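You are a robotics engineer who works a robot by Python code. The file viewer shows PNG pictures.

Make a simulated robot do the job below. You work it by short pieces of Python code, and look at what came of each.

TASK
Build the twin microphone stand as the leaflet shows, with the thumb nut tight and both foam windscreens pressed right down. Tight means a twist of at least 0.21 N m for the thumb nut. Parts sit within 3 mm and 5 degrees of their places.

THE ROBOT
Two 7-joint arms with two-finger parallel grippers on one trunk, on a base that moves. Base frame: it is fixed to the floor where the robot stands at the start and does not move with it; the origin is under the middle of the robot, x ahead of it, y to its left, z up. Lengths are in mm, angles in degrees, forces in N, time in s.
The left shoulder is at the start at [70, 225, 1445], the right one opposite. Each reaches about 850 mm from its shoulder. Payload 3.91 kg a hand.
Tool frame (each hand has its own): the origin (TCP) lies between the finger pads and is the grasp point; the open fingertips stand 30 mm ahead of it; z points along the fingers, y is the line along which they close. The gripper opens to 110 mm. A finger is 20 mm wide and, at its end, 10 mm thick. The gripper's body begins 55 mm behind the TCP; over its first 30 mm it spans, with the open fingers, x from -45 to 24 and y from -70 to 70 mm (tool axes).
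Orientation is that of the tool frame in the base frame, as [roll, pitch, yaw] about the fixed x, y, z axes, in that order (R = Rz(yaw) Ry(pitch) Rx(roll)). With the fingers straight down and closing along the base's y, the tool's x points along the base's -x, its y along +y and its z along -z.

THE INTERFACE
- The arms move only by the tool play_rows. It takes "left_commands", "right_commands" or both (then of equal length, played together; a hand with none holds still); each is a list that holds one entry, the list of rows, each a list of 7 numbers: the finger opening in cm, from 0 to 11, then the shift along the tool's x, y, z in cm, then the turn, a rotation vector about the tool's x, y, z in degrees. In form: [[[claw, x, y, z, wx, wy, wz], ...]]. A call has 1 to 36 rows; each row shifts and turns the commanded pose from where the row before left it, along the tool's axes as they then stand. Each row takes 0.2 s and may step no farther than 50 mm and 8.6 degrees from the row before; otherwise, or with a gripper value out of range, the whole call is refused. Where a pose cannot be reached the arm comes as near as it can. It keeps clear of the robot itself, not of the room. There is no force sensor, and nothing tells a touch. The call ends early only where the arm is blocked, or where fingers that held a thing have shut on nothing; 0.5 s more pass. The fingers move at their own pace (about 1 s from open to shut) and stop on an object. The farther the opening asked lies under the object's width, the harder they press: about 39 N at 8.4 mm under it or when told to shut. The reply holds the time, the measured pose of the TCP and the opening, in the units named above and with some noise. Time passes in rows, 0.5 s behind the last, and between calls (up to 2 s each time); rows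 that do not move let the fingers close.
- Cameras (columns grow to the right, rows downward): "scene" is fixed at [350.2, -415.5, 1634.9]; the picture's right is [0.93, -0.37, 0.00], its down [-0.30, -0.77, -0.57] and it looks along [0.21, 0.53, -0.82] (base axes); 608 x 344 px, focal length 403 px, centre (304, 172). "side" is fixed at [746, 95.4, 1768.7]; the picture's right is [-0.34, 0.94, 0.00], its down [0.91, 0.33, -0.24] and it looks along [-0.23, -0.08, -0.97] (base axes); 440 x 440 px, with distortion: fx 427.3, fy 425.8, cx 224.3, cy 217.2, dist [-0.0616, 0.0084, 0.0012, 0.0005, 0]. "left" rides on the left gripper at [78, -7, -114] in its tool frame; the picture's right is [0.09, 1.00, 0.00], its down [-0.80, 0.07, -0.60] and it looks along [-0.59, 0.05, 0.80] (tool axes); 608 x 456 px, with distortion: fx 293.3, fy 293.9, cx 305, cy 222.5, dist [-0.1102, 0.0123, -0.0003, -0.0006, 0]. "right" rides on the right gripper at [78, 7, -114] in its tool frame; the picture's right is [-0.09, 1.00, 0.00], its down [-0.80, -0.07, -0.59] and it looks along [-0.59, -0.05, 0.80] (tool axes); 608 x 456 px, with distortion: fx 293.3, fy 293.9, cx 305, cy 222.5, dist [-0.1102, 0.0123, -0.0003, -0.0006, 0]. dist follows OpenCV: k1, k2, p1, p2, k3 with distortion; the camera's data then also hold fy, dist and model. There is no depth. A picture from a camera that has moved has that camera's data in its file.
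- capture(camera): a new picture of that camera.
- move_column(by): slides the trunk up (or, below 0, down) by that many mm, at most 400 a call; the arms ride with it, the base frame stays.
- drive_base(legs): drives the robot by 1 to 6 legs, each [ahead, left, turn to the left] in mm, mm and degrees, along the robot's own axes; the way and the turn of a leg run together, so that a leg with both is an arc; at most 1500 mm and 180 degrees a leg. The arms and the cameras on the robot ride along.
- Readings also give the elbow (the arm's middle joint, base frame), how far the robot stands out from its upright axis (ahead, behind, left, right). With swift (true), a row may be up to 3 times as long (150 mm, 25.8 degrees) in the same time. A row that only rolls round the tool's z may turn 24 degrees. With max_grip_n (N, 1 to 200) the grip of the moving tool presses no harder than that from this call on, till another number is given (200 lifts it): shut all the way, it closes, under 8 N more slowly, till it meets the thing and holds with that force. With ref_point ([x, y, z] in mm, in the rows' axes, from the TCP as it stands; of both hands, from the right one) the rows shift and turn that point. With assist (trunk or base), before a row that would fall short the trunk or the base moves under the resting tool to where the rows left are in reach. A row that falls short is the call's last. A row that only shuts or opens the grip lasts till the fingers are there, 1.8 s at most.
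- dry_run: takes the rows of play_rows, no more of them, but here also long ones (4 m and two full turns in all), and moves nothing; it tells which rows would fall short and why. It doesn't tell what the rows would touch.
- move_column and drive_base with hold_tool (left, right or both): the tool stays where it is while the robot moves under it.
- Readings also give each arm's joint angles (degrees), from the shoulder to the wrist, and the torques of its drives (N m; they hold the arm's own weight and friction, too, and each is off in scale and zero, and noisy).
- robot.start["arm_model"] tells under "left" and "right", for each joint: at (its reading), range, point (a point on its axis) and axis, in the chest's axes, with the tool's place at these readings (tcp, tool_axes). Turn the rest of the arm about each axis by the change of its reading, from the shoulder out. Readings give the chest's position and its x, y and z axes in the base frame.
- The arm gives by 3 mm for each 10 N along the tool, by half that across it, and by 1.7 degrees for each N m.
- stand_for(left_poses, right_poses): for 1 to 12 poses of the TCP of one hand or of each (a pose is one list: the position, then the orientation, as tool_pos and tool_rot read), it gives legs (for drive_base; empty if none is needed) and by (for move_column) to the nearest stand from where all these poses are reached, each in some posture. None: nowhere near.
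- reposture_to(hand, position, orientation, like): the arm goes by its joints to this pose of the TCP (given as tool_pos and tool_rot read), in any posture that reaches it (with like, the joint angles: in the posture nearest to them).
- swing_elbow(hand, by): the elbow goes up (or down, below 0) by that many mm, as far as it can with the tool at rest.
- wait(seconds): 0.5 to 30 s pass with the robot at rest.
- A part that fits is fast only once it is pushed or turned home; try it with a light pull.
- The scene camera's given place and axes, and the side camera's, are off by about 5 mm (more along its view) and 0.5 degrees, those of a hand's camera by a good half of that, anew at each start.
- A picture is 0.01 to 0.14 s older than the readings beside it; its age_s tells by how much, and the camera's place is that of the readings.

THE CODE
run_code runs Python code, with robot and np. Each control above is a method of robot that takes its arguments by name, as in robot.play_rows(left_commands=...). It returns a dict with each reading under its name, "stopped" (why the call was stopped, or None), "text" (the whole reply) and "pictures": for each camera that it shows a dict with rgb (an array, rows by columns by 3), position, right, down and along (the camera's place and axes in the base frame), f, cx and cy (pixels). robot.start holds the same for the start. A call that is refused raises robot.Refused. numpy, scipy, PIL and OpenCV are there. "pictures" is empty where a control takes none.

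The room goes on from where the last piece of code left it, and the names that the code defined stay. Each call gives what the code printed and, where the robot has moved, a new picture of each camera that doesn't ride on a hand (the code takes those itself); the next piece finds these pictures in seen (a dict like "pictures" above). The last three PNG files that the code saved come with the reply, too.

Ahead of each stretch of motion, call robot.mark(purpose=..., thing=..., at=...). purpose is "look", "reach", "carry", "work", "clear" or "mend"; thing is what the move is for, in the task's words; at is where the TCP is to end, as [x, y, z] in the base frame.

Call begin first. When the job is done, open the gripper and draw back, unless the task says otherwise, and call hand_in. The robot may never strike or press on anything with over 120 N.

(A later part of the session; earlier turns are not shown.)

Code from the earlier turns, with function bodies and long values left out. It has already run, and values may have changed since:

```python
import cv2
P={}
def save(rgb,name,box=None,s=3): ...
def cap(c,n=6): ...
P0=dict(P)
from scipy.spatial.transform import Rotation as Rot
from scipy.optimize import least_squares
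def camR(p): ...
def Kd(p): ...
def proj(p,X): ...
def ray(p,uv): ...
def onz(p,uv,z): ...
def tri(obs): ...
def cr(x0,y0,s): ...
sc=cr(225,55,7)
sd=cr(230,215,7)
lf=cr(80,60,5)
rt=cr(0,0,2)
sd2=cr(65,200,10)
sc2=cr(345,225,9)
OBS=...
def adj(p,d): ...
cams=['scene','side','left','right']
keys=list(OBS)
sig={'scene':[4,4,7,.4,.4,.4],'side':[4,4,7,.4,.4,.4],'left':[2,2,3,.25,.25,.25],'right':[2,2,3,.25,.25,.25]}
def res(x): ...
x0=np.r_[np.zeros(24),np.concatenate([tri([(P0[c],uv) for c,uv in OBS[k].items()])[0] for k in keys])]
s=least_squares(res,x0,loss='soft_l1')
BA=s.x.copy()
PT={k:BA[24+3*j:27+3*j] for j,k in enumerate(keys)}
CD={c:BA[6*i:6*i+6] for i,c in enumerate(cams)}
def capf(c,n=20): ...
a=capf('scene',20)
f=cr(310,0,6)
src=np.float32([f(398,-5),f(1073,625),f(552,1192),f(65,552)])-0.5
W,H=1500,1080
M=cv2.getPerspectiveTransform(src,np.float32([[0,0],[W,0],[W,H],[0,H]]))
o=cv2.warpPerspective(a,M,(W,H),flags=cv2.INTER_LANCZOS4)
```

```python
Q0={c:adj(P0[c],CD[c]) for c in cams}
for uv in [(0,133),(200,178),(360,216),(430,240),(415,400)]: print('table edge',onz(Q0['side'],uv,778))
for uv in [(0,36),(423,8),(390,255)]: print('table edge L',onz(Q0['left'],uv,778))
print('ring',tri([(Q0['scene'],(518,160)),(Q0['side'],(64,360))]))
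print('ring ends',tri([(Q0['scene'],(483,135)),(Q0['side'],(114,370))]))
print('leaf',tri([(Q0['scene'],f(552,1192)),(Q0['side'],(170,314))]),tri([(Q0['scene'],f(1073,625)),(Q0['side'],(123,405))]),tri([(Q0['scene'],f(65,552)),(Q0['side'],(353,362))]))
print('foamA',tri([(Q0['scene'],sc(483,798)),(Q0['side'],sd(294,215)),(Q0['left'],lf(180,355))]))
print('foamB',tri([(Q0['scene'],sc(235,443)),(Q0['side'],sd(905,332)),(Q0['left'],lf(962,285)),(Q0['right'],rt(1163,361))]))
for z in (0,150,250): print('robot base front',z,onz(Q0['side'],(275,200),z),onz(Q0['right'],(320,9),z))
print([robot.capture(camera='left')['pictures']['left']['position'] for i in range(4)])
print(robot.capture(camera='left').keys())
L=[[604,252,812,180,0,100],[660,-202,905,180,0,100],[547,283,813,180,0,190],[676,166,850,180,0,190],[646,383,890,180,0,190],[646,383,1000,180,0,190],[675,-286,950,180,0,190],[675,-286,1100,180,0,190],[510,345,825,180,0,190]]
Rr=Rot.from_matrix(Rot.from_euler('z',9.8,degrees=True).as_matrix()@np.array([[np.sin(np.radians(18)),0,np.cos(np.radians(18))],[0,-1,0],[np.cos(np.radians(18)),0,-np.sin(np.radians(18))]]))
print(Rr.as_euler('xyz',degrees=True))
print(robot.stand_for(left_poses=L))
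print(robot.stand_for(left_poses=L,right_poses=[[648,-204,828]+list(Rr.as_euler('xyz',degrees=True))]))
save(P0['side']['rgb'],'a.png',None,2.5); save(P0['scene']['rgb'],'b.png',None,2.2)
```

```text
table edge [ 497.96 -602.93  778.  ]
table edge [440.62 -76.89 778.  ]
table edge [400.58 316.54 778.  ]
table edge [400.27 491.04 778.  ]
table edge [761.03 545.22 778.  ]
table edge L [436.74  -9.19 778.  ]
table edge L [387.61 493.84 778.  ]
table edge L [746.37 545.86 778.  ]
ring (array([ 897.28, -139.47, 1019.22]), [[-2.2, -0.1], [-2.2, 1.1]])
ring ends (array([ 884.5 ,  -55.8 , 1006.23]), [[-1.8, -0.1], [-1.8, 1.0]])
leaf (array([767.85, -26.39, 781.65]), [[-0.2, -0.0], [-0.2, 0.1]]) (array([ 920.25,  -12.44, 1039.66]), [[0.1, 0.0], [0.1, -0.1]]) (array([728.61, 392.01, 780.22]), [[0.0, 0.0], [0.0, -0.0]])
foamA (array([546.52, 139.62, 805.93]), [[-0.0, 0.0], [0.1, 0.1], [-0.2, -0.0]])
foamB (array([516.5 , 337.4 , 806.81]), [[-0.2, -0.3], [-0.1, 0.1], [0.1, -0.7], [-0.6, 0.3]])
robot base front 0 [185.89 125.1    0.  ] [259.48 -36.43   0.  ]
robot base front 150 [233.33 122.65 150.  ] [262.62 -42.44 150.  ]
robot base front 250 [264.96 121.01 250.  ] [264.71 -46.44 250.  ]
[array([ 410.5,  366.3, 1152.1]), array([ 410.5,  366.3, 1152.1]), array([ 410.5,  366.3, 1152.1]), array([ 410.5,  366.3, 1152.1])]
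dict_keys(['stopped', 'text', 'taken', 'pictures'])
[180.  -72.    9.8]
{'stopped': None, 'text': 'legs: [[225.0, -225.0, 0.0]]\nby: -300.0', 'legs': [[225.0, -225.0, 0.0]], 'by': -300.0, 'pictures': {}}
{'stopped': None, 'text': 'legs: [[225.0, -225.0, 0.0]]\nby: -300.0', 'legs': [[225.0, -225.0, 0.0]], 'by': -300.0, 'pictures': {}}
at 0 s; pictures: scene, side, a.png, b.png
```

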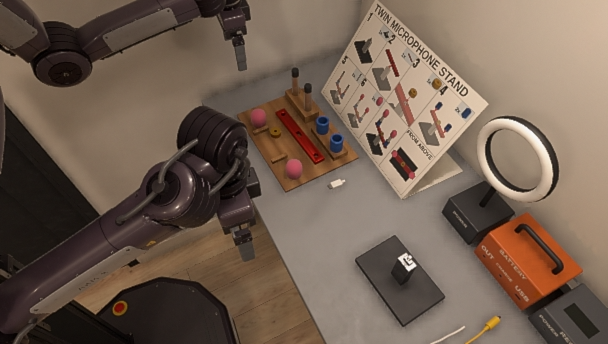

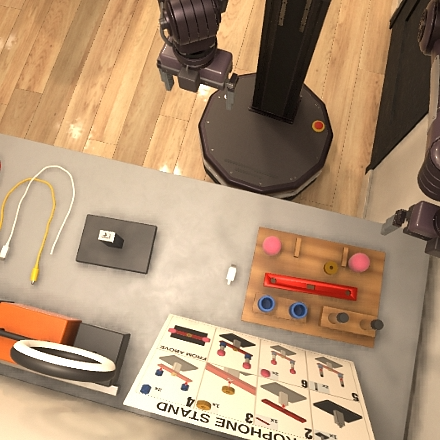

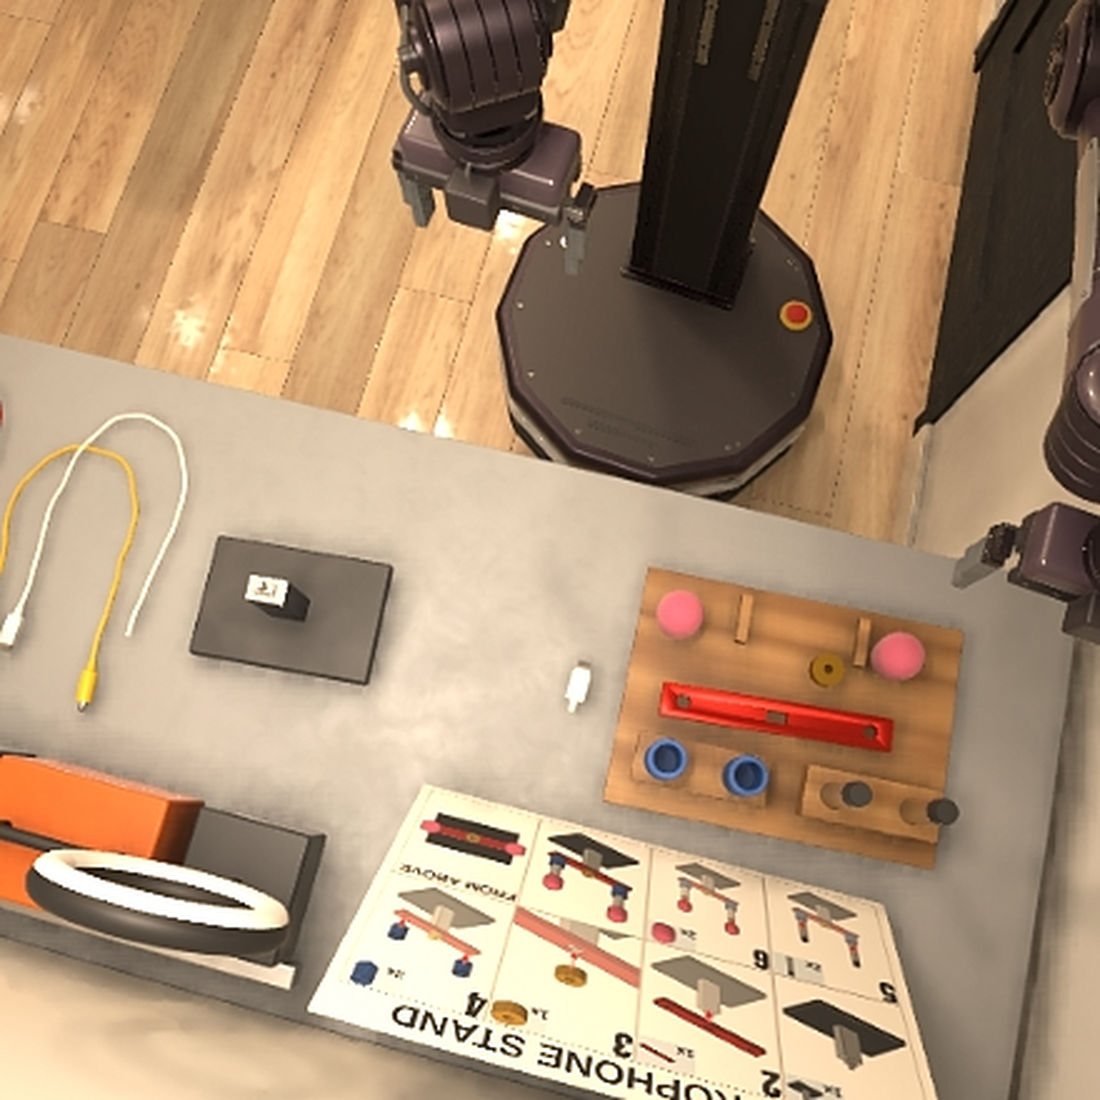

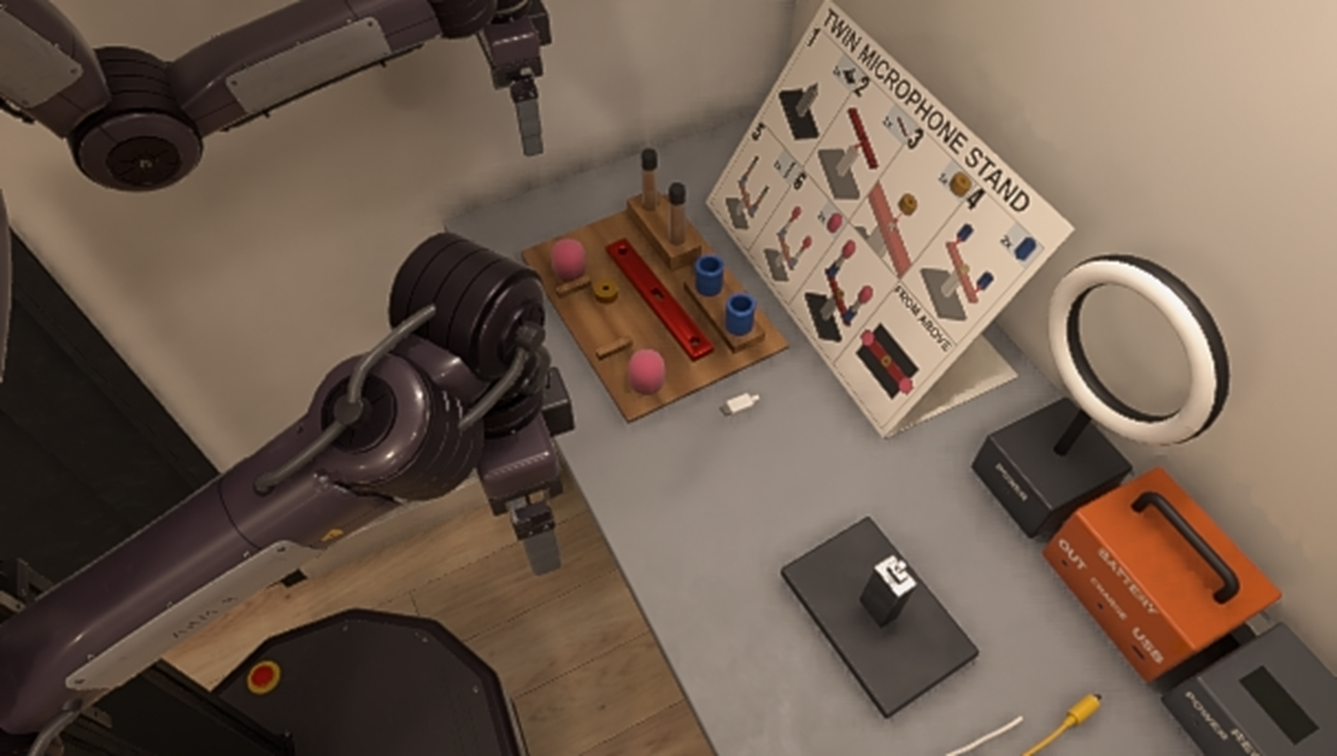

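```python
AM=robot.start['arm_model']
def fk(h,q,full=False):
    m=AM[h];R=np.eye(3);t=np.zeros(3);pts=[];axs=[]
    for i in range(7):
        a=np.array(m['axis'][i]);a=a/np.linalg.norm(a);p=np.array(m['point'][i])
        pts.append(R@p+t);axs.append(R@a)
        Ri=Rot.from_rotvec(a*np.radians(q[i]-m['at'][i])).as_matrix()
        t=t+R@(p-Ri@p);R=R@Ri
    T=R@np.array(m['tcp'])+t;RT=R@np.array(m['tool_axes']).T
    return (T,RT,np.array(pts),np.array(axs)) if full else (T,RT)
def ik(h,p,R,q0,w=0.02):
    rg=np.array(AM[h]['range'])
    def r(q):
        T,RT=fk(h,q);return np.r_[T-p,300*Rot.from_matrix(RT@R.T).as_rotvec(),w*(q-q0)[:6]]
    s=least_squares(r,np.clip(q0,rg[:,0]+3.1,rg[:,1]-3.1),bounds=(rg[:,0]+3,rg[:,1]-3));return s.x,np.linalg.norm(s.fun[:6])
def Rdown(yaw): return Rot.from_euler('xyz',[180,0,yaw],degrees=True).as_matrix()
for z in (0,200,300): print(z,onz(Q0['right'],(490,76),z),onz(Q0['right'],(315,107),z),onz(Q0['right'],(135,144),z))
print('legs',onz(Q0['right'],(457,56),0),onz(Q0['right'],(163,112),0))
for st in [(200,-190,0,1200),(190,-190,6,1200),(190,-190,6,1250),(190,-190,6,1150)]:
    print(st)
    Rb=Rot.from_euler('z',st[2],degrees=True).as_matrix();o=np.array([st[0],st[1],st[3]])
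    for l in L:
        q,e=ik('left',Rb.T@(np.array(l[:3])-o),Rb.T@Rdown(l[5]),np.array([40,30,0,80,30,-100,-40.]))
        print(l,q.round(0),round(e,1),(Rb@fk('left',q,1)[2][3]+o).round(0))
    q,e=ik('right',Rb.T@(np.array([648,-204,828])-o),Rb.T@Rr.as_matrix(),np.array(AM['right']['at']));print('R',q.round(0),e,(Rb@fk('right',q,1)[2][3]+o).round(0))
```

```text
0 [512.4  609.94   0.  ] [593.33 -78.23   0.  ] [ 665.07 -870.59    0.  ]
200 [473.89 492.83 200.  ] [541.16 -79.18 200.  ] [ 600.79 -737.8   200.  ]
300 [454.64 434.28 300.  ] [515.08 -79.65 300.  ] [ 568.65 -671.41  300.  ]
legs [437.12 463.3    0.  ] [ 547.28 -694.36    0.  ]
(200, -190, 0, 1200)
[604, 252, 812, 180, 0, 100] [   2.   16.   17.   99.   42. -112. -138.] 0.0 [297. 121. 915.]
[660, -202, 905, 180, 0, 100] [  18.  -10.  -29.   96.    0. -112.  -49.] 35.9 [372. -30. 926.]
[547, 283, 813, 180, 0, 190] [  -5.   13.   27.  106.   38. -112.  -53.] 0.0 [261. 109. 910.]
[676, 166, 850, 180, 0, 190] [  13.    4.   17.   99.    0. -112.   -8.] 6.7 [351.  61. 914.]
[646, 383, 890, 180, 0, 190] [  25.   21.   38.   80.    0. -112.  -33.] 4.8 [396. 153. 957.]
[646, 383, 1000, 180, 0, 190] [  31.   25.   35.   81.   -0. -112.  -33.] 71.4 [418. 173. 982.]
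[675, -286, 950, 180, 0, 190] [  30.  -20.  -34.   81.    5. -112.   45.] 40.9 [420. -79. 968.]
[675, -286, 1100, 180, 0, 190] [  40.  -20.  -36.   86.   16. -112.   38.] 129.5 [457. -80. 999.]
[510, 345, 825, 180, 0, 190] [  -2.   11.   43.  104.   24. -112.  -56.] 0.0 [273. 103. 908.]
R [-34. -20. -21. 110.   6.  -8. 152.] 0.016216075888380393 [ 124. -307.  958.]
(190, -190, 6, 1200)
[604, 252, 812, 180, 0, 100] [  10.   15.    8.   94.   40. -110. -135.] 0.0 [292. 125. 919.]
[660, -202, 905, 180, 0, 100] [  23.  -16.  -32.   88.    0. -112.  -51.] 25.1 [368. -37. 944.]
[547, 283, 813, 180, 0, 190] [   2.   16.   16.  100.   42. -112.  -53.] 0.0 [252. 128. 914.]
[676, 166, 850, 180, 0, 190] [  19.    6.    5.   92.   12. -112.  -13.] 0.1 [345.  86. 926.]
[646, 383, 890, 180, 0, 190] [  31.   24.   17.   72.   30. -112.  -51.] 0.0 [374. 183. 978.]
[646, 383, 1000, 180, 0, 190] [  40.   23.   25.   73.    0. -112.  -30.] 58.7 [ 407.  185. 1005.]
[675, -286, 950, 180, 0, 190] [  34.  -20.  -45.   78.   25. -112.   29.] 38.7 [410. -58. 979.]
[675, -286, 1100, 180, 0, 190] [  41.  -20.  -44.   86.   24. -112.   30.] 127.1 [ 437.  -55. 1002.]
[510, 345, 825, 180, 0, 190] [   2.   14.   30.  100.   31. -112.  -56.] 0.0 [254. 126. 913.]
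R [-35. -20. -17. 112.   7.  -8. 154.] 0.01615189856369121 [ 126. -316.  958.]
(190, -190, 6, 1250)
[604, 252, 812, 180, 0, 100] [  10.   10.   11.   87.   41. -102. -139.] 0.0 [295. 101. 963.]
[660, -202, 905, 180, 0, 100] [  24.  -11.  -41.   84.   23. -111.  -66.] 0.0 [374. -17. 992.]
[547, 283, 813, 180, 0, 190] [   2.   10.   18.   94.   44. -103.  -57.] 0.0 [258. 103. 958.]
[676, 166, 850, 180, 0, 190] [  18.    9.   -3.   85.   35. -106.  -31.] 0.0 [340.  95. 976.]
[646, 383, 890, 180, 0, 190] [  30.   21.   18.   67.   35. -105.  -57.] 0.0 [ 375.  170. 1021.]
[646, 383, 1000, 180, 0, 190] [  35.   21.   27.   75.    0. -112.  -30.] 30.4 [ 394.  174. 1036.]
[675, -286, 950, 180, 0, 190] [  34.  -20.  -48.   73.   35. -112.   21.] 14.9 [ 410.  -59. 1029.]
[675, -286, 1100, 180, 0, 190] [  38.  -20.  -44.   84.   23. -112.   31.] 97.9 [ 426.  -56. 1041.]
[510, 345, 825, 180, 0, 190] [   3.   13.   27.   92.   45. -105.  -68.] 0.0 [256. 120. 962.]
R [-32. -20. -12. 103.   4.  -1. 157.] 0.016812434090636257 [ 138. -316. 1001.]
(190, -190, 6, 1150)
[604, 252, 812, 180, 0, 100] [  12.    5.   23.  101.    0. -112. -110.] 15.2 [308.  83. 863.]
[660, -202, 905, 180, 0, 100] [  25.  -17.  -32.   89.    0. -112.  -51.] 56.5 [377. -43. 900.]
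[547, 283, 813, 180, 0, 190] [   6.    4.   32.  108.    0. -112.  -28.] 20.8 [277.  74. 855.]
[676, 166, 850, 180, 0, 190] [  20.    3.    9.   95.    0. -112.   -6.] 31.9 [353.  74. 877.]
[646, 383, 890, 180, 0, 190] [  35.   21.   27.   75.    0. -112.  -30.] 24.5 [392. 172. 933.]
[646, 383, 1000, 180, 0, 190] [  48.   26.   22.   67.   -0. -112.  -30.] 84.4 [425. 200. 986.]
[675, -286, 950, 180, 0, 190] [  36.  -20.  -44.   81.   23. -112.   31.] 68.2 [417. -58. 934.]
[675, -286, 1100, 180, 0, 190] [  45.  -20.  -43.   87.   25. -112.   29.] 155.5 [450. -54. 965.]
[510, 345, 825, 180, 0, 190] [   7.    7.   41.  106.    0. -112.  -38.] 26.6 [281.  93. 859.]
R [-36. -20. -22. 120.  12. -14. 151.] 0.01620616335843449 [ 121. -315.  912.]
at 0 s; pictures: none, as the robot has not moved
```

```python
L=[[604,252,812,180,0,100],[660,-202,905,180,0,100],[547,283,813,180,0,190],[676,166,850,180,0,190],[646,383,890,180,0,190],[646,383,980,180,0,190],[675,-286,930,180,0,190],[675,-286,1075,180,0,190],[646,-118,1075,180,0,190],[516,337,825,180,0,190],[546,140,825,180,0,190],[560,100,1000,180,0,190]]
for st in [(225,-240,0,1350),(225,-240,0,1380),(225,-240,0,1410),(225,-220,0,1380),(225,-200,0,1380),(225,-200,-8,1380),(225,-200,-8,1410)]:
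    print(st)
    Rb=Rot.from_euler('z',st[2],degrees=True).as_matrix();o=np.array([st[0],st[1],st[3]])
    for l in L:
        q,e=ik('left',Rb.T@(np.array(l[:3])-o),Rb.T@Rdown(l[5]),np.array([40,30,0,80,30,-100,-40.]))
        print('  ',l[:3],q.round(0),round(e,1),(Rb@fk('left',q,1)[2][3]+o).round(0))
    q,e=ik('right',Rb.T@(np.array([648,-204,828])-o),Rb.T@Rr.as_matrix(),np.array(AM['right']['at']));print('R',q.round(0),e,(Rb@fk('right',q,1)[2][3]+o).round(0))
```

```text
(225, -240, 0, 1350)
   [604, 252, 812] [   9.    3.   38.   75.   33.  -83. -151.] 0.0 [ 356.   11. 1058.]
   [660, -202, 905] [   9.   -0.  -35.   92.   28. -100.  -73.] 0.0 [ 353.  -30. 1057.]
   [547, 283, 813] [  7.   2.  46.  79.  36. -84. -72.] 0.0 [ 340.    7. 1055.]
   [676, 166, 850] [ 11.   4.  19.  79.  36. -90. -46.] 0.0 [ 365.    9. 1060.]
   [646, 383, 890] [ 26.  22.  40.  54.  30. -88. -64.] 0.0 [ 424.  110. 1113.]
   [646, 383, 980] [  24.   28.   32.   66.   39. -104.  -68.] 0.0 [ 412.  132. 1119.]
   [675, -286, 930] [  17.   -9.  -40.   82.   23. -101.   28.] 0.0 [ 392.  -76. 1074.]
   [675, -286, 1075] [  19.  -13.  -33.   95.    0. -112.   45.] 45.6 [ 403.  -95. 1083.]
   [646, -118, 1075] [   1.   -0.  -16.  120.    0. -112.   26.] 64.2 [ 314.  -23. 1051.]
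   [516, 337, 825] [  9.   7.  53.  75.  37. -85. -81.] 0.0 [ 348.   36. 1060.]
   [546, 140, 825] [-10.  -7.  24.  99.  43. -86. -58.] 0.0 [ 259.  -46. 1053.]
   [560, 100, 1000] [ -13.   -5.   23.  128.    0. -112.  -13.] 12.8 [ 243.  -37. 1054.]
R [-24. -20. -17.  75.   6.  16. 158.] 0.02373061421871839 [ 197. -358. 1086.]
(225, -240, 0, 1380)
   [604, 252, 812] [  11.    2.   41.   70.   27.  -78. -147.] 0.0 [ 362.    9. 1090.]
   [660, -202, 905] [  7.  -2. -33.  87.  27. -95. -74.] 0.0 [ 346.  -38. 1086.]
   [547, 283, 813] [  8.   1.  50.  74.  29. -79. -68.] 0.0 [ 347.    5. 1086.]
   [676, 166, 850] [ 12.   2.  23.  74.  31. -84. -43.] 0.0 [ 370.    0. 1091.]
   [646, 383, 890] [ 27.  22.  42.  49.  24. -82. -61.] 0.0 [ 428.  110. 1145.]
   [646, 383, 980] [ 24.  25.  34.  62.  37. -98. -68.] 0.0 [ 416.  122. 1145.]
   [675, -286, 930] [ 16. -10. -39.  78.  23. -96.  27.] 0.0 [ 385.  -80. 1102.]
   [675, -286, 1075] [  18.  -13.  -33.   93.    0. -112.   45.] 26.3 [ 399.  -93. 1111.]
   [646, -118, 1075] [   1.   -0.  -16.  118.    0. -112.   26.] 44.5 [ 314.  -23. 1081.]
   [516, 337, 825] [ 10.   6.  57.  70.  31. -80. -77.] 0.0 [ 355.   33. 1091.]
   [546, 140, 825] [ -8. -10.  28.  94.  36. -81. -55.] 0.0 [ 269.  -61. 1084.]
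   [560, 100, 1000] [ -16.   10.   10.  123.   33. -112.  -28.] 0.0 [ 229.   37. 1091.]
R [-20. -20. -15.  67.   6.  21. 159.] 0.027273670078854024 [ 216. -359. 1110.]
(225, -240, 0, 1410)
   [604, 252, 812] [  12.    3.   43.   63.   20.  -73. -142.] 0.0 [ 366.   14. 1121.]
   [660, -202, 905] [  6.  -4. -31.  82.  25. -90. -74.] 0.0 [ 341.  -47. 1116.]
   [547, 283, 813] [  9.   2.  52.  68.  22. -74. -63.] 0.0 [ 351.    9. 1117.]
   [676, 166, 850] [ 13.   1.  25.  68.  25. -79. -40.] 0.0 [ 375.   -3. 1122.]
   [646, 383, 890] [ 28.  23.  44.  42.  18. -77. -56.] 0.0 [ 430.  116. 1179.]
   [646, 383, 980] [ 25.  24.  37.  58.  34. -93. -67.] 0.0 [ 421.  115. 1173.]
   [675, -286, 930] [ 15. -11. -37.  73.  21. -91.  27.] 0.0 [ 381.  -85. 1132.]
   [675, -286, 1075] [  18.  -12.  -33.   91.    0. -112.   45.] 6.7 [ 397.  -90. 1139.]
   [646, -118, 1075] [   1.   -0.  -16.  114.    0. -112.   26.] 24.8 [ 315.  -23. 1111.]
   [516, 337, 825] [ 11.   7.  59.  64.  23. -75. -72.] 0.0 [ 358.   37. 1123.]
   [546, 140, 825] [ -6. -12.  32.  89.  28. -76. -51.] 0.0 [ 277.  -67. 1115.]
   [560, 100, 1000] [ -16.   12.    6.  118.   45. -108.  -36.] 0.0 [ 228.   46. 1123.]
R [-15. -20. -12.  57.   5.  26. 161.] 0.03326896590614297 [ 239. -360. 1134.]
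(225, -220, 0, 1380)
   [604, 252, 812] [   9.    0.   39.   73.   28.  -79. -146.] 0.0 [ 353.   18. 1087.]
   [660, -202, 905] [  8.  -4. -35.  85.  26. -95. -71.] 0.0 [ 352.  -26. 1088.]
   [547, 283, 813] [  6.  -1.  47.  77.  30. -79. -67.] 0.0 [ 337.   12. 1084.]
   [676, 166, 850] [ 10.   1.  20.  76.  32. -85. -41.] 0.0 [ 363.   14. 1089.]
   [646, 383, 890] [ 24.  19.  41.  54.  27. -84. -62.] 0.0 [ 421.  115. 1134.]
   [646, 383, 980] [  22.   24.   33.   67.   39. -100.  -67.] 0.0 [ 407.  134. 1136.]
   [675, -286, 930] [ 17. -12. -40.  74.  22. -96.  30.] 0.0 [ 391.  -72. 1107.]
   [675, -286, 1075] [  20.  -15.  -34.   90.    0. -112.   47.] 22.4 [ 406.  -83. 1117.]
   [646, -118, 1075] [   2.   -1.  -19.  116.    0. -112.   29.] 44.2 [ 320.   -7. 1082.]
   [516, 337, 825] [  8.   3.  55.  74.  32. -80. -77.] 0.0 [ 347.   38. 1087.]
   [546, 140, 825] [-10. -11.  25.  96.  36. -80. -52.] 0.0 [ 258.  -45. 1086.]
   [560, 100, 1000] [ -17.   11.    5.  124.   36. -112.  -26.] 0.0 [ 226.   65. 1094.]
R [-21. -20. -11.  70.   1.  20. 157.] 0.025401909253513263 [ 208. -340. 1111.]
(225, -200, 0, 1380)
   [604, 252, 812] [   7.   -1.   36.   75.   29.  -79. -144.] 0.0 [ 344.   28. 1085.]
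   [660, -202, 905] [ 10.  -5. -36.  83.  24. -94. -68.] 0.0 [ 358.  -15. 1090.]
   [547, 283, 813] [  4.  -4.  45.  80.  31. -79. -66.] 0.0 [ 328.   19. 1082.]
   [676, 166, 850] [  9.  -0.  17.  77.  32. -85. -39.] 0.0 [ 356.   29. 1087.]
   [646, 383, 890] [ 22.  17.  40.  59.  30. -86. -62.] 0.0 [ 413.  122. 1124.]
   [646, 383, 980] [  19.   22.   31.   71.   40. -102.  -66.] 0.0 [ 397.  146. 1127.]
   [675, -286, 930] [ 18. -14. -41.  71.  20. -95.  32.] 0.0 [ 396.  -64. 1113.]
   [675, -286, 1075] [  22.  -17.  -36.   87.    0. -112.   49.] 17.8 [ 413.  -75. 1124.]
   [646, -118, 1075] [   3.   -1.  -22.  115.    0. -112.   32.] 43.6 [ 327.    9. 1082.]
   [516, 337, 825] [  7.   1.  53.  78.  33. -81. -76.] 0.0 [ 338.   43. 1084.]
   [546, 140, 825] [-12. -11.  21.  97.  35. -80. -48.] 0.0 [ 248.  -27. 1087.]
   [560, 100, 1000] [ -17.   14.    1.  125.   38. -112.  -22.] 0.0 [ 225.   94. 1096.]
R [-22. -20.  -7.  72.  -3.  19. 155.] 0.02400214344930105 [ 203. -321. 1113.]
(225, -200, -8, 1380)
   [604, 252, 812] [   5.   -2.   48.   79.   31.  -79. -151.] 0.0 [ 363.    9. 1083.]
   [660, -202, 905] [  5.  -0. -31.  90.  28. -95. -69.] 0.0 [ 365.   -7. 1084.]
   [547, 283, 813] [  4.  -4.  58.  82.  33. -79. -72.] 0.0 [ 353.    2. 1082.]
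   [676, 166, 850] [  5.  -0.  27.  82.  36. -86. -45.] 0.0 [ 365.   13. 1083.]
   [646, 383, 890] [ 17.  19.  51.  62.  34. -87. -69.] 0.0 [ 430.  109. 1118.]
   [646, 383, 980] [  12.   24.   42.   75.   43. -104.  -71.] 0.0 [ 410.  138. 1122.]
   [675, -286, 930] [ 15.  -8. -37.  79.  24. -97.  32.] 0.0 [ 406.  -55. 1100.]
   [675, -286, 1075] [  18.  -11.  -30.   95.    0. -112.   50.] 28.4 [ 417.  -69. 1108.]
   [646, -118, 1075] [  -3.    1.  -14.  122.    0. -112.   32.] 45.1 [ 324.   11. 1080.]
   [516, 337, 825] [  6.   1.  66.  79.  35. -81. -82.] 0.0 [ 364.   29. 1084.]
   [546, 140, 825] [-12. -17.  34. 100.  37. -79. -55.] 0.0 [ 268.  -55. 1093.]
   [560, 100, 1000] [ -25.   12.   10.  129.   44. -111.  -28.] 0.0 [ 227.   91. 1106.]
R [-20. -20. -11.  67.  -5.  18. 153.] 0.02544653113025263 [ 199. -317. 1109.]
(225, -200, -8, 1410)
   [604, 252, 812] [   6.   -2.   51.   73.   24.  -74. -145.] 0.0 [ 368.   11. 1114.]
   [660, -202, 905] [  4.  -2. -29.  85.  26. -90. -69.] 0.0 [ 359.  -16. 1114.]
   [547, 283, 813] [  5.  -4.  61.  77.  25. -74. -67.] 0.0 [ 358.    3. 1112.]
   [676, 166, 850] [  6.  -2.  31.  77.  30. -80. -42.] 0.0 [ 371.    6. 1114.]
   [646, 383, 890] [ 18.  19.  53.  57.  28. -81. -65.] 0.0 [ 434.  108. 1149.]
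   [646, 383, 980] [ 14.  22.  44.  71.  42. -98. -72.] 0.0 [ 417.  126. 1149.]
   [675, -286, 930] [ 14.  -9. -35.  75.  22. -92.  32.] 0.0 [ 400.  -60. 1130.]
   [675, -286, 1075] [  17.  -11.  -31.   93.    0. -112.   50.] 8.7 [ 415.  -67. 1136.]
   [646, -118, 1075] [  -3.    1.  -14.  119.    0. -112.   32.] 25.4 [ 326.   10. 1110.]
   [516, 337, 825] [  7.   1.  69.  74.  27. -76. -77.] 0.0 [ 370.   30. 1114.]
   [546, 140, 825] [-10. -18.  38.  95.  28. -74. -50.] 0.0 [ 276.  -61. 1123.]
   [560, 100, 1000] [ -25.    9.    9.  125.   47. -106.  -32.] 0.0 [ 224.   77. 1133.]
R [-15. -20.  -8.  57.  -7.  23. 153.] 0.03077870596881199 [ 222. -322. 1133.]
at 0 s; pictures: none, as the robot has not moved
```

```python
robot.mark(purpose='reach',thing='parts tray and stand base',at=[703,153,1038])
last=robot.drive_base(legs=[[215,-220,0]])
print(last['text'])
P1={c:cap(c,8) for c in cams}
for c in ('left','right'): print(P1[c]['position'],P1[c]['along'])
save(P1['left']['rgb'],'b.png',None,2)
save(P1['right']['rgb'],'c.png',None,2)
```

```text
time: 2.6
left_tool_pos: [704.3, 154.9, 1038.8]
left_tool_rot: [-179.9, -0.2, -179.9]
left_gripper_width: 110.0
left_joint angles: [13.0, 12.3, 4.9, 88.9, 40.1, -107.0, -46.6]
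left_joint torques: [11.33, 6.09, 2.08, 8.27, 0.04, -0.2, -0.12]
left_elbow: [371.8, 72.2, 1162.2]
right_tool_pos: [582.3, -308.2, 1070.6]
right_tool_rot: [-179.9, -0.2, -179.9]
right_gripper_width: 109.8
right_joint angles: [-10.3, -8.9, -13.3, 119.2, -28.2, -113.6, 38.0]
right_joint torques: [5.71, -3.28, -2.19, 8.52, -0.05, -0.1, 0.13]
right_elbow: [253.9, -392.2, 1155.1]
trunk travel left (down, up): [-940.0, 0.0]
robot x, y, heading: [217.8, -218.7, 0.1]
stands out: [542.0, 265.0, 442.0, 287.0]
chest position: [222.7, -217.4, 1444.4]
chest axes: [[1.0, 0.0025, -0.0037], [-0.0025, 1.0, -0.0003], [0.0037, 0.0004, 1.0]]
[ 625.9  149.7 1151.7] [ 0.59  0.05 -0.81]
[ 504.7 -300.7 1183.9] [ 0.59 -0.05 -0.81]
at 3 s; pictures: scene, side, b.png, c.png
```

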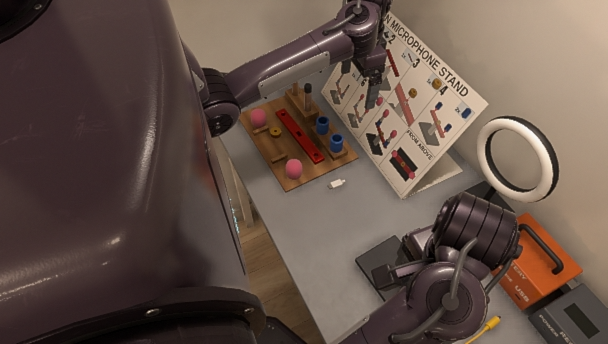

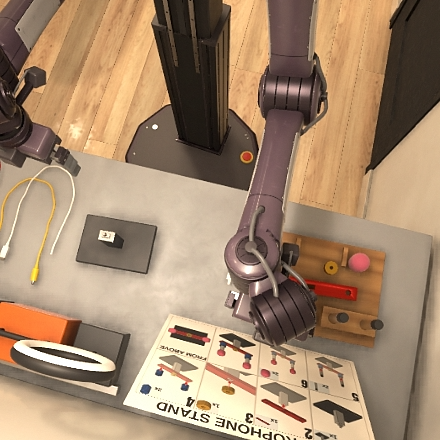

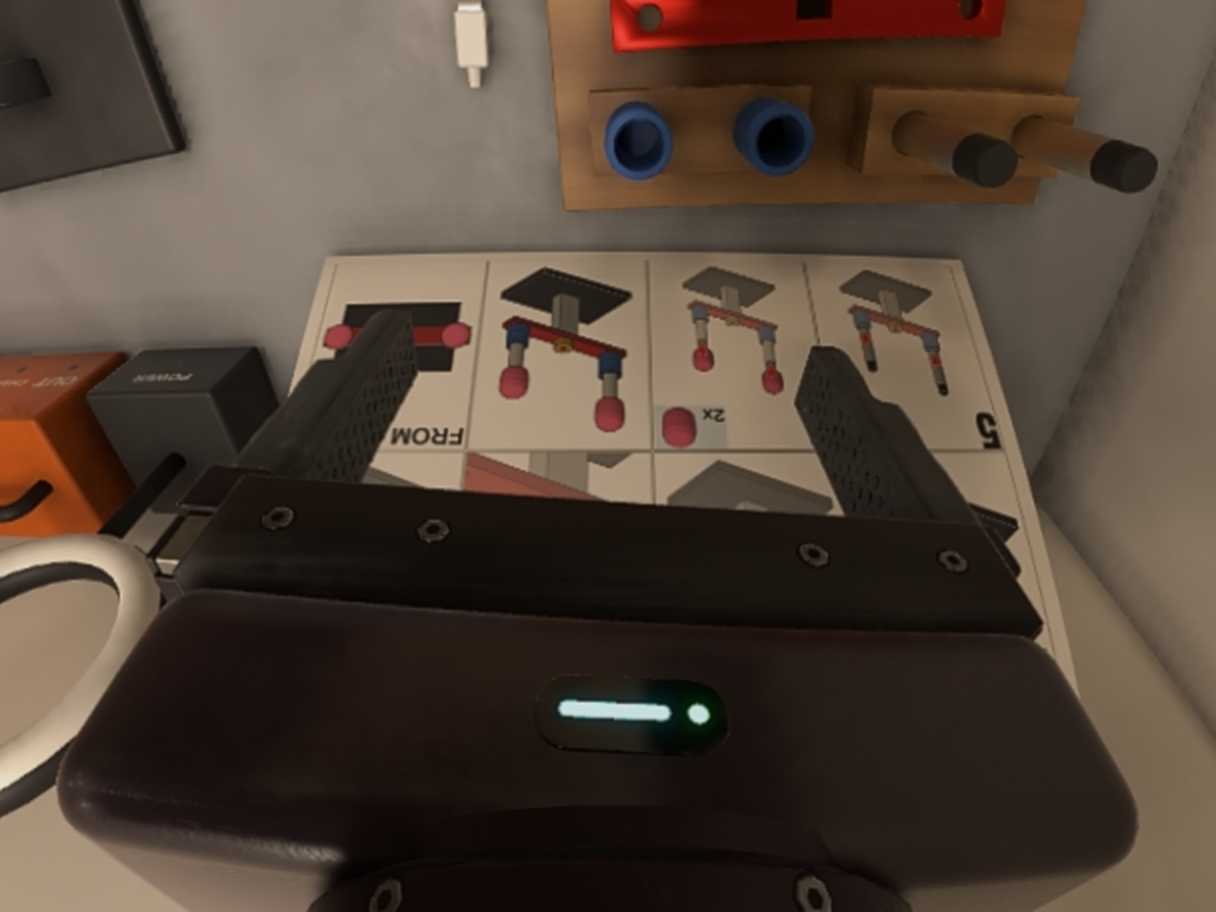

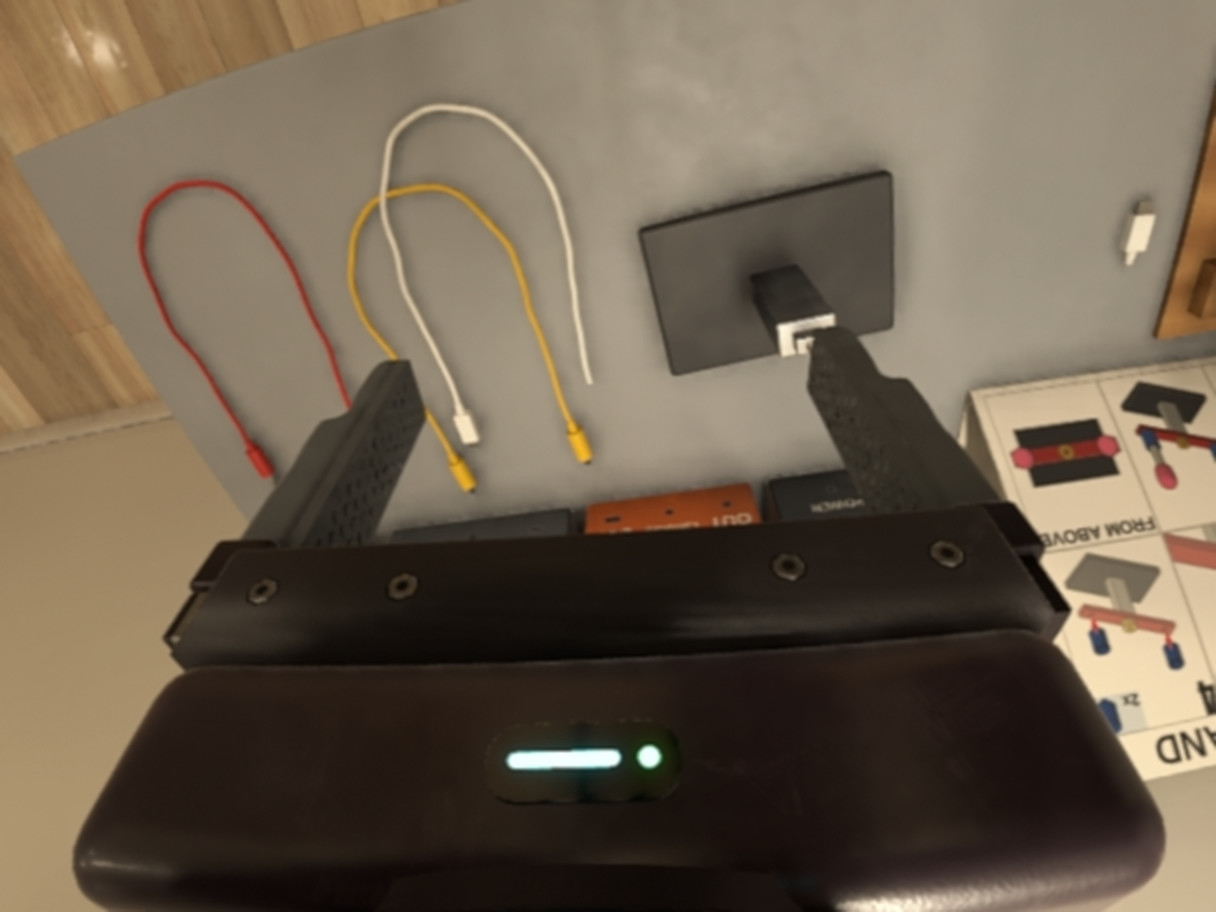

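```python
np.set_printoptions(precision=4)
for PP in (P0,P1):
  for c in ('left','right'): print(PP[c]['position'],PP[c]['right'],PP[c]['along'],Rot.from_matrix(camR(PP[c])).as_euler('xyz',degrees=True))
np.set_printoptions(precision=2)
save(P1['left']['rgb'],'a.png',(270,0,590,140),4.5)
save(P1['right']['rgb'],'b.png',(310,75,460,200),8)
save(P1['left']['rgb'][::-1,::-1],'c.png',(608-500,456-230,608-230,456-125),5.5)
```

```text
[ 410.5  366.3 1152.1] [-0.0877  0.9961 -0.0014] [ 0.5919  0.051  -0.8044] [143.5492   0.0802  95.0324]
[ 285.8  -83.4 1185.7] [ 0.0879  0.9961 -0.0011] [ 0.5913 -0.0531 -0.8047] [143.5802   0.0635  84.9561]
[ 625.9  149.7 1151.7] [-0.0904  0.9959 -0.0036] [ 0.5903  0.0507 -0.8056] [143.6671   0.2064  95.1883]
[ 504.7 -300.7 1183.9] [ 0.0863  0.9963 -0.0024] [ 0.5899 -0.0531 -0.8058] [143.6808   0.1391  85.0486]
at 3 s; pictures: a.png, b.png, c.png
```

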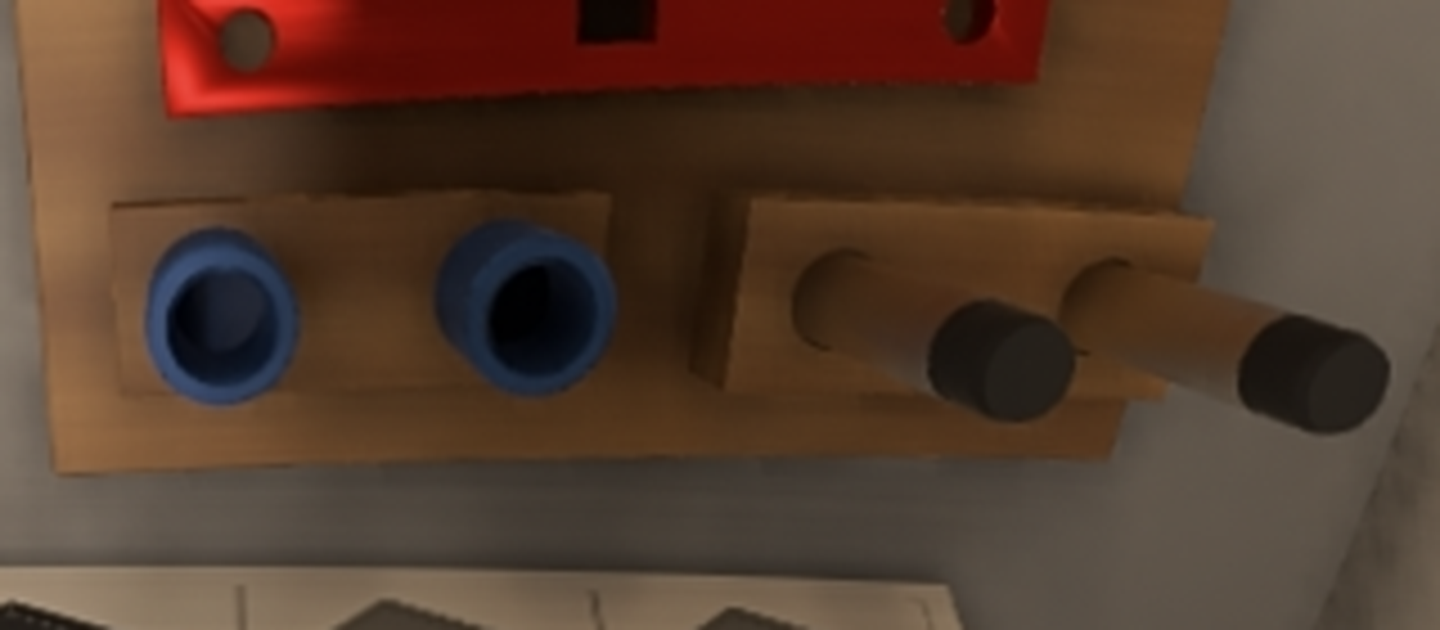

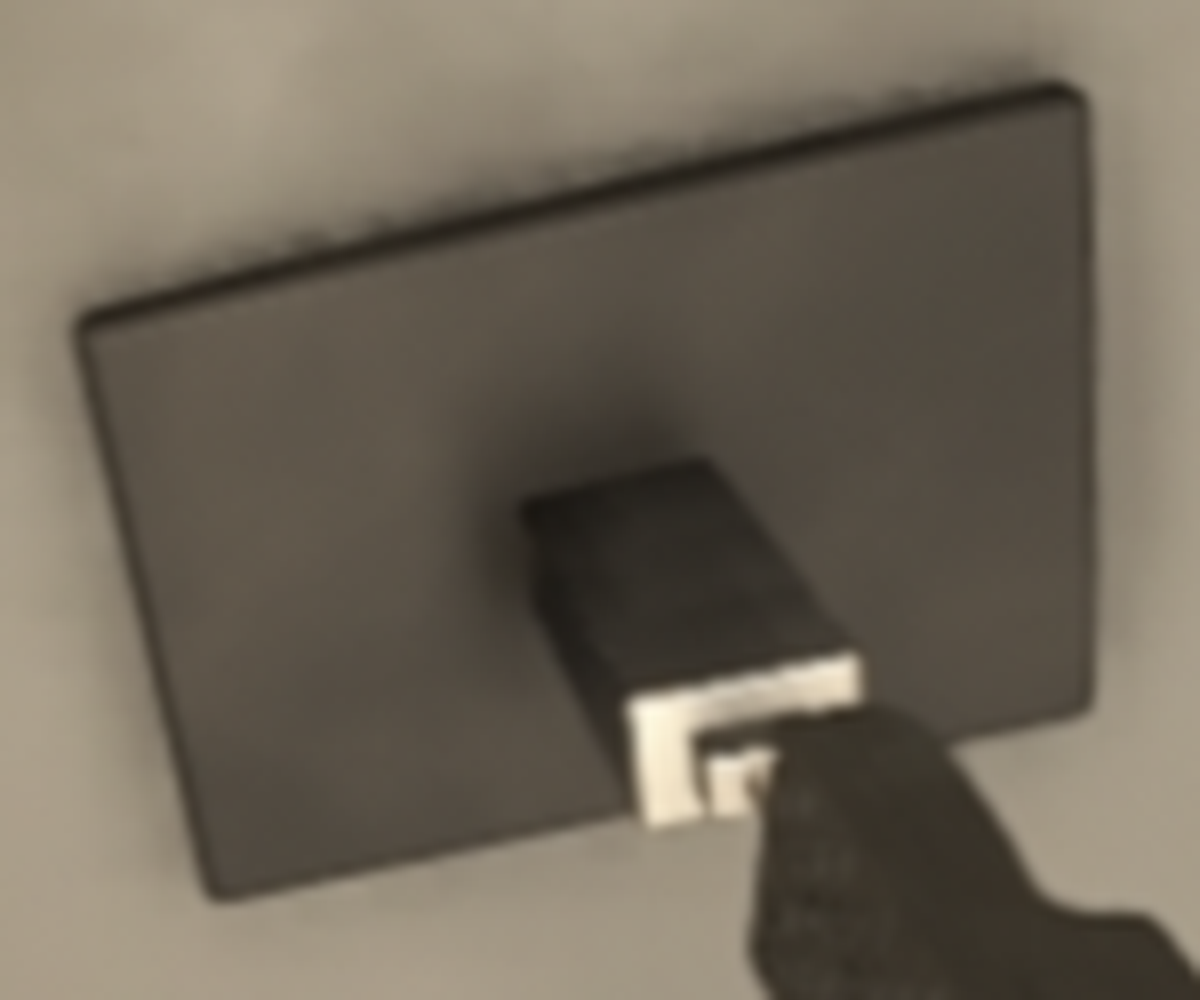

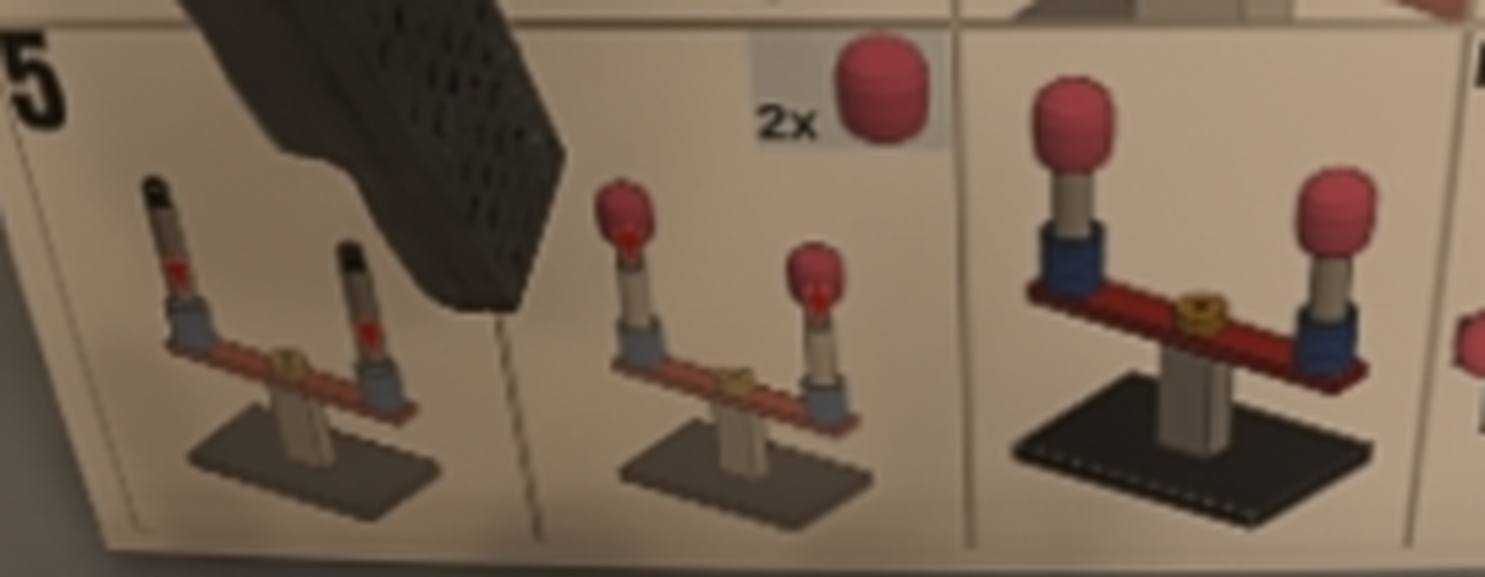

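```python
V={'scene':('scene',P0['scene']),'side':('side',P0['side']),'left':('left',P0['left']),'right':('right',P0['right']),'L1':('left',P1['left']),'R1':('right',P1['right'])}
def add(v,fn,**k):
    for n,xy in k.items():
        n=n.replace('P','+').replace('M','-') if '_' in n else n
        OBS.setdefault(n,{})[v]=fn(*xy)
add('L1',cr(270,0,4.5),bar_hM=(247,40),bar_fM=(168,118),bar_fP=(1038,80),bar_hP=(972,13),clipA=(223,327),clipB=(543,316),micA=(1028,370),micB=(1348,383),tray_fM=(57,474),tray_fP=(1111,458))
add('L1',rt,base_fP=(180,151))
add('R1',cr(310,75,8),base_nM=(78,333),base_nP=(1087,103),base_fP=(1093,712),base_fM=(213,902),post_nM=(632,703),post_nP=(858,654),post_fM=(650,824))
add('R1',rt,tray_fM=(1158,338))
def bundle(vs=(0.7,0.08),verbose=True):
    global PT,CD,VD
    keys=[k for k in OBS if len(OBS[k])>=2]; hv=[v for v in V if V[v][0] in('left','right')]
    n0=24+6*len(hv)
    def views(x):
        Q={}
        for v,(c,p) in V.items():
            d=x[6*cams.index(c):][:6].copy()
            if v in hv: d=d+x[24+6*hv.index(v):][:6]
            Q[v]=adj(p,d)
        return Q
    idx={v:([j for j,k in enumerate(keys) if v in OBS[k]]) for v in V}
    uvs={v:np.array([OBS[keys[j]][v] for j in idx[v]]) for v in V}
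    def res(x):
        Q=views(x);X=x[n0:].reshape(-1,3)
        r=[x[6*i:6*i+6]/sig[c] for i,c in enumerate(cams)]
        r.append((x[24:n0].reshape(-1,6)/np.repeat(vs,3)).ravel())
        for v in V:
            if idx[v]: r.append(((proj(Q[v],X[idx[v]])-uvs[v])/0.35).ravel())
        return np.concatenate(r)
    x0=np.r_[np.zeros(n0),np.concatenate([tri([(V[v][1],uv) for v,uv in OBS[k].items()])[0] for k in keys])]
    s=least_squares(res,x0,loss='soft_l1',f_scale=2,x_scale='jac')
    PT={k:s.x[n0+3*j:][:3] for j,k in enumerate(keys)};CD={c:s.x[6*i:6*i+6] for i,c in enumerate(cams)};VD={v:s.x[24+6*i:][:6] for i,v in enumerate(hv)}
    Q=views(s.x)
    if verbose:
        print('cost',s.cost);[print(c,CD[c]) for c in cams];[print(v,VD[v]) for v in hv]
        for k in keys: print(k,PT[k],{v:(proj(Q[v],PT[k])[0]-uv).round(1).tolist() for v,uv in OBS[k].items() if np.abs(proj(Q[v],PT[k])[0]-uv).max()>0.6})
    return Q
Q=bundle()
# finger profile in tool frame from left picture
MOUNT={}
for h in('left','right'):
    ps=[];Rs=[]
    for PP,rd in((P0,robot.start),(P1,last)):
        Rt=Rot.from_euler('xyz',rd[h+'_tool_rot'],degrees=True).as_matrix()
        print(h,Rt.T@(PP[h]['position']-np.array(rd[h+'_tool_pos'])),Rot.from_matrix(Rt.T@camR(PP[h])).as_euler('xyz',degrees=True))
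```

```text
cost 36.230729961963206
scene [ 2.19 -0.53  0.95  0.44 -0.01 -0.04]
side [ 4.08 -2.02  7.5  -0.   -0.19 -0.03]
left [-1.15  3.04  0.21  0.09  0.03  0.02]
right [ 0.17 -2.32 -0.63 -0.03 -0.26 -0.08]
left [-0.02 -0.14 -0.16  0.01  0.01  0.03]
right [-0.    0.05 -0.2  -0.03 -0.01 -0.  ]
L1 [-0.11  0.46  0.17 -0.   -0.   -0.03]
R1 [ 0.02 -0.3   0.16  0.03 -0.01 -0.  ]
tray_n- [508.82  98.65 782.18] {}
tray_n+ [467.71 394.56 782.9 ] {'side': [-0.1, 0.7]}
tray_f+ [683.07 424.15 785.06] {}
tray_f- [724.33 128.95 783.49] {}
nut [546.44 281.76 799.83] {}
bar_h+ [587.57 334.18 798.43] {}
bar_h- [617.86 166.99 796.2 ] {}
bar_m [602.81 251.1  797.73] {}
bar_n- [607.64 145.27 794.7 ] {}
bar_n+ [569.17 351.58 794.  ] {}
bar_f+ [598.21 356.08 797.36] {}
bar_f- [635.9  150.69 795.38] {}
clipA [674.32 166.15 842.46] {}
clipB [664.72 236.47 839.6 ] {}
micA [653.72 314.2  898.83] {'right': [0.8, 0.1]}
micB [643.71 382.07 901.15] {}
base_n- [ 618.38 -293.1   788.46] {}
base_n+ [ 590.42 -128.6   788.73] {}
base_f+ [ 700.34 -108.47  788.19] {}
base_f- [ 728.28 -274.03  789.36] {}
post_n- [ 651.19 -219.24  875.53] {}
post_n+ [ 645.57 -186.83  875.1 ] {}
post_f+ [ 667.47 -182.72  873.82] {}
post_f- [ 672.19 -214.77  873.86] {}
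left [  77.8    -6.7  -114.05] [-36.56   0.01  84.97]
left [  78.8    -5.26 -112.62] [-36.54  -0.12  84.91]
right [  78.4     7.1  -113.48] [-36.51   0.04  95.04]
right [  77.98    7.44 -113.04] [-36.51  -0.02  95.05]
at 3 s; pictures: none, as the robot has not moved
```

```python
MOUNT={'left':(np.array([78.1,-6.8,-113.8]),Rot.from_euler('xyz',[-36.53,0,85],degrees=True).as_matrix()),
       'right':(np.array([78.1,6.8,-113.8]),Rot.from_euler('xyz',[-36.53,0,95],degrees=True).as_matrix())}
def toolcam(h,cal=True):
    p=dict(P0[h]);p['position']=MOUNT[h][0];p['right'],p['down'],p['along']=MOUNT[h][1].T
    return adj(p,CD[h]) if cal else p
def toolfromcam(h,p):
    Rt=camR(p)@MOUNT[h][1].T; return p['position']-Rt@MOUNT[h][0],Rt
def onplane(p,uv,ax,val):
    v=ray(p,uv);o=p['position'];return o+v*(val-o[ax])/v[ax]
tc=toolcam('left')
for XY in [(812,347),(845,353),(872,397),(897,404),(980,522),(411,313),(372,318),(345,357),(318,362),(232,465)]: print(XY,onplane(tc,rt(*XY),0,10))
for XY in [(812,347),(795,402),(411,313),(417,371)]: print(XY,onplane(tc,rt(*XY),1,55 if XY[0]>600 else -55))
def meas(h,rd=None):
    rd=rd or last
    return np.array(rd[h+'_tool_pos']),Rot.from_euler('xyz',rd[h+'_tool_rot'],degrees=True).as_matrix()
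CMD={h:[*meas(h),11.0] for h in('left','right')}
def rows_from(h,poses,start=None):
    p,R=(start or CMD[h])[:2];rows=[]
    for (p2,R2,g) in poses:
        rows.append([float(g)]+list(map(float,R.T@(p2-p)/10))+list(map(float,Rot.from_matrix(R.T@R2).as_rotvec(degrees=True))));p,R=p2,R2
    return rows
def ease(n,a=0.3,b=0.3):
    t=(np.arange(n)+0.5)/n; v=np.minimum(1,np.minimum((t+0.02)/max(a,1e-6),(1-t+0.02)/max(b,1e-6))); return np.cumsum(v)/v.sum()
def Rside(yaw,tilt):
    t=np.radians(tilt);return Rot.from_euler('z',yaw,degrees=True).as_matrix()@np.array([[np.sin(t),0,np.cos(t)],[0,-1,0],[np.cos(t),0,-np.sin(t)]])
POST=np.array([659.2,-201.0]);YAW=9.8
Rh=Rside(YAW,16);ph=np.r_[POST,834]-Rh[:,2]*15;ppre=ph-Rh[:,2]*55
print(ph,ppre)
o=np.array(last['chest position'])
q0=np.array(last['right_joint angles'])
for qq in ([-10,-8,-13,60,0,20,150],[-10,10,-50,60,0,20,150]):
    q1,e=ik('right',ppre-o,Rh,np.array(qq,float));print(q1,e,fk('right',q1,1)[2][3]+o)
print(ik('right',ph-o,Rh,q1))
for t in np.linspace(0,1,9):
    T,RT=fk('right',q0+(q1-q0)*t);print((T+o).round(0),RT[:,2],RT[:,0])
```

```text
(812, 347) [10.   52.2  23.82]
(845, 353) [10.   60.95 22.09]
(872, 397) [10.   60.09 -0.18]
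(897, 404) [10.   65.56 -2.42]
(980, 522) [ 10.    65.69 -42.09]
(411, 313) [ 10.   -53.64  24.9 ]
(372, 318) [ 10.   -62.43  20.48]
(345, 357) [ 10.   -61.69  -0.27]
(318, 362) [ 10.   -66.73  -3.26]
(232, 465) [ 10.   -67.31 -39.96]
(812, 347) [ 6.95 55.   30.31]
(795, 402) [-11.21  55.    30.25]
(411, 313) [  8.06 -55.    29.06]
(417, 371) [ -9.46 -55.    28.72]
[ 644.99 -203.45  838.13] [ 592.89 -212.45  853.29]
[-22.3  -15.25 -13.94  61.5    3.87  31.59 163.05] 0.0016279750159522086 [ 197.96 -360.06 1170.38]
[-21.36 -12.67 -19.35  61.18  10.61  31.14 169.  ] 0.00388587772982645 [ 200.82 -371.31 1166.27]
(array([ -9.98, -15.68, -15.49,  48.37,   9.49,  32.54, 169.  ]), np.float64(0.004712876221914969))
[ 581. -310. 1073.] [ 0.  0. -1.] [-1.  0. -0.]
[ 605. -264. 1030.] [ 0.1   0.19 -0.98] [-0.94  0.34 -0.03]
[ 626. -226.  991.] [ 0.22  0.33 -0.92] [-0.76  0.65  0.06]
[ 642. -199.  957.] [ 0.35  0.42 -0.84] [-0.48  0.85  0.22]
[ 652. -185.  925.] [ 0.5   0.44 -0.75] [-0.17  0.9   0.41]
[ 654. -182.  897.] [ 0.64  0.41 -0.65] [0.1  0.79 0.6 ]
[ 645. -189.  874.] [ 0.77  0.34 -0.54] [0.28 0.58 0.76]
[ 625. -200.  859.] [ 0.87  0.25 -0.42] [0.33 0.31 0.89]
[ 593. -212.  853.] [ 0.95  0.16 -0.28] [0.27 0.05 0.96]
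at 3 s; pictures: none, as the robot has not moved
```

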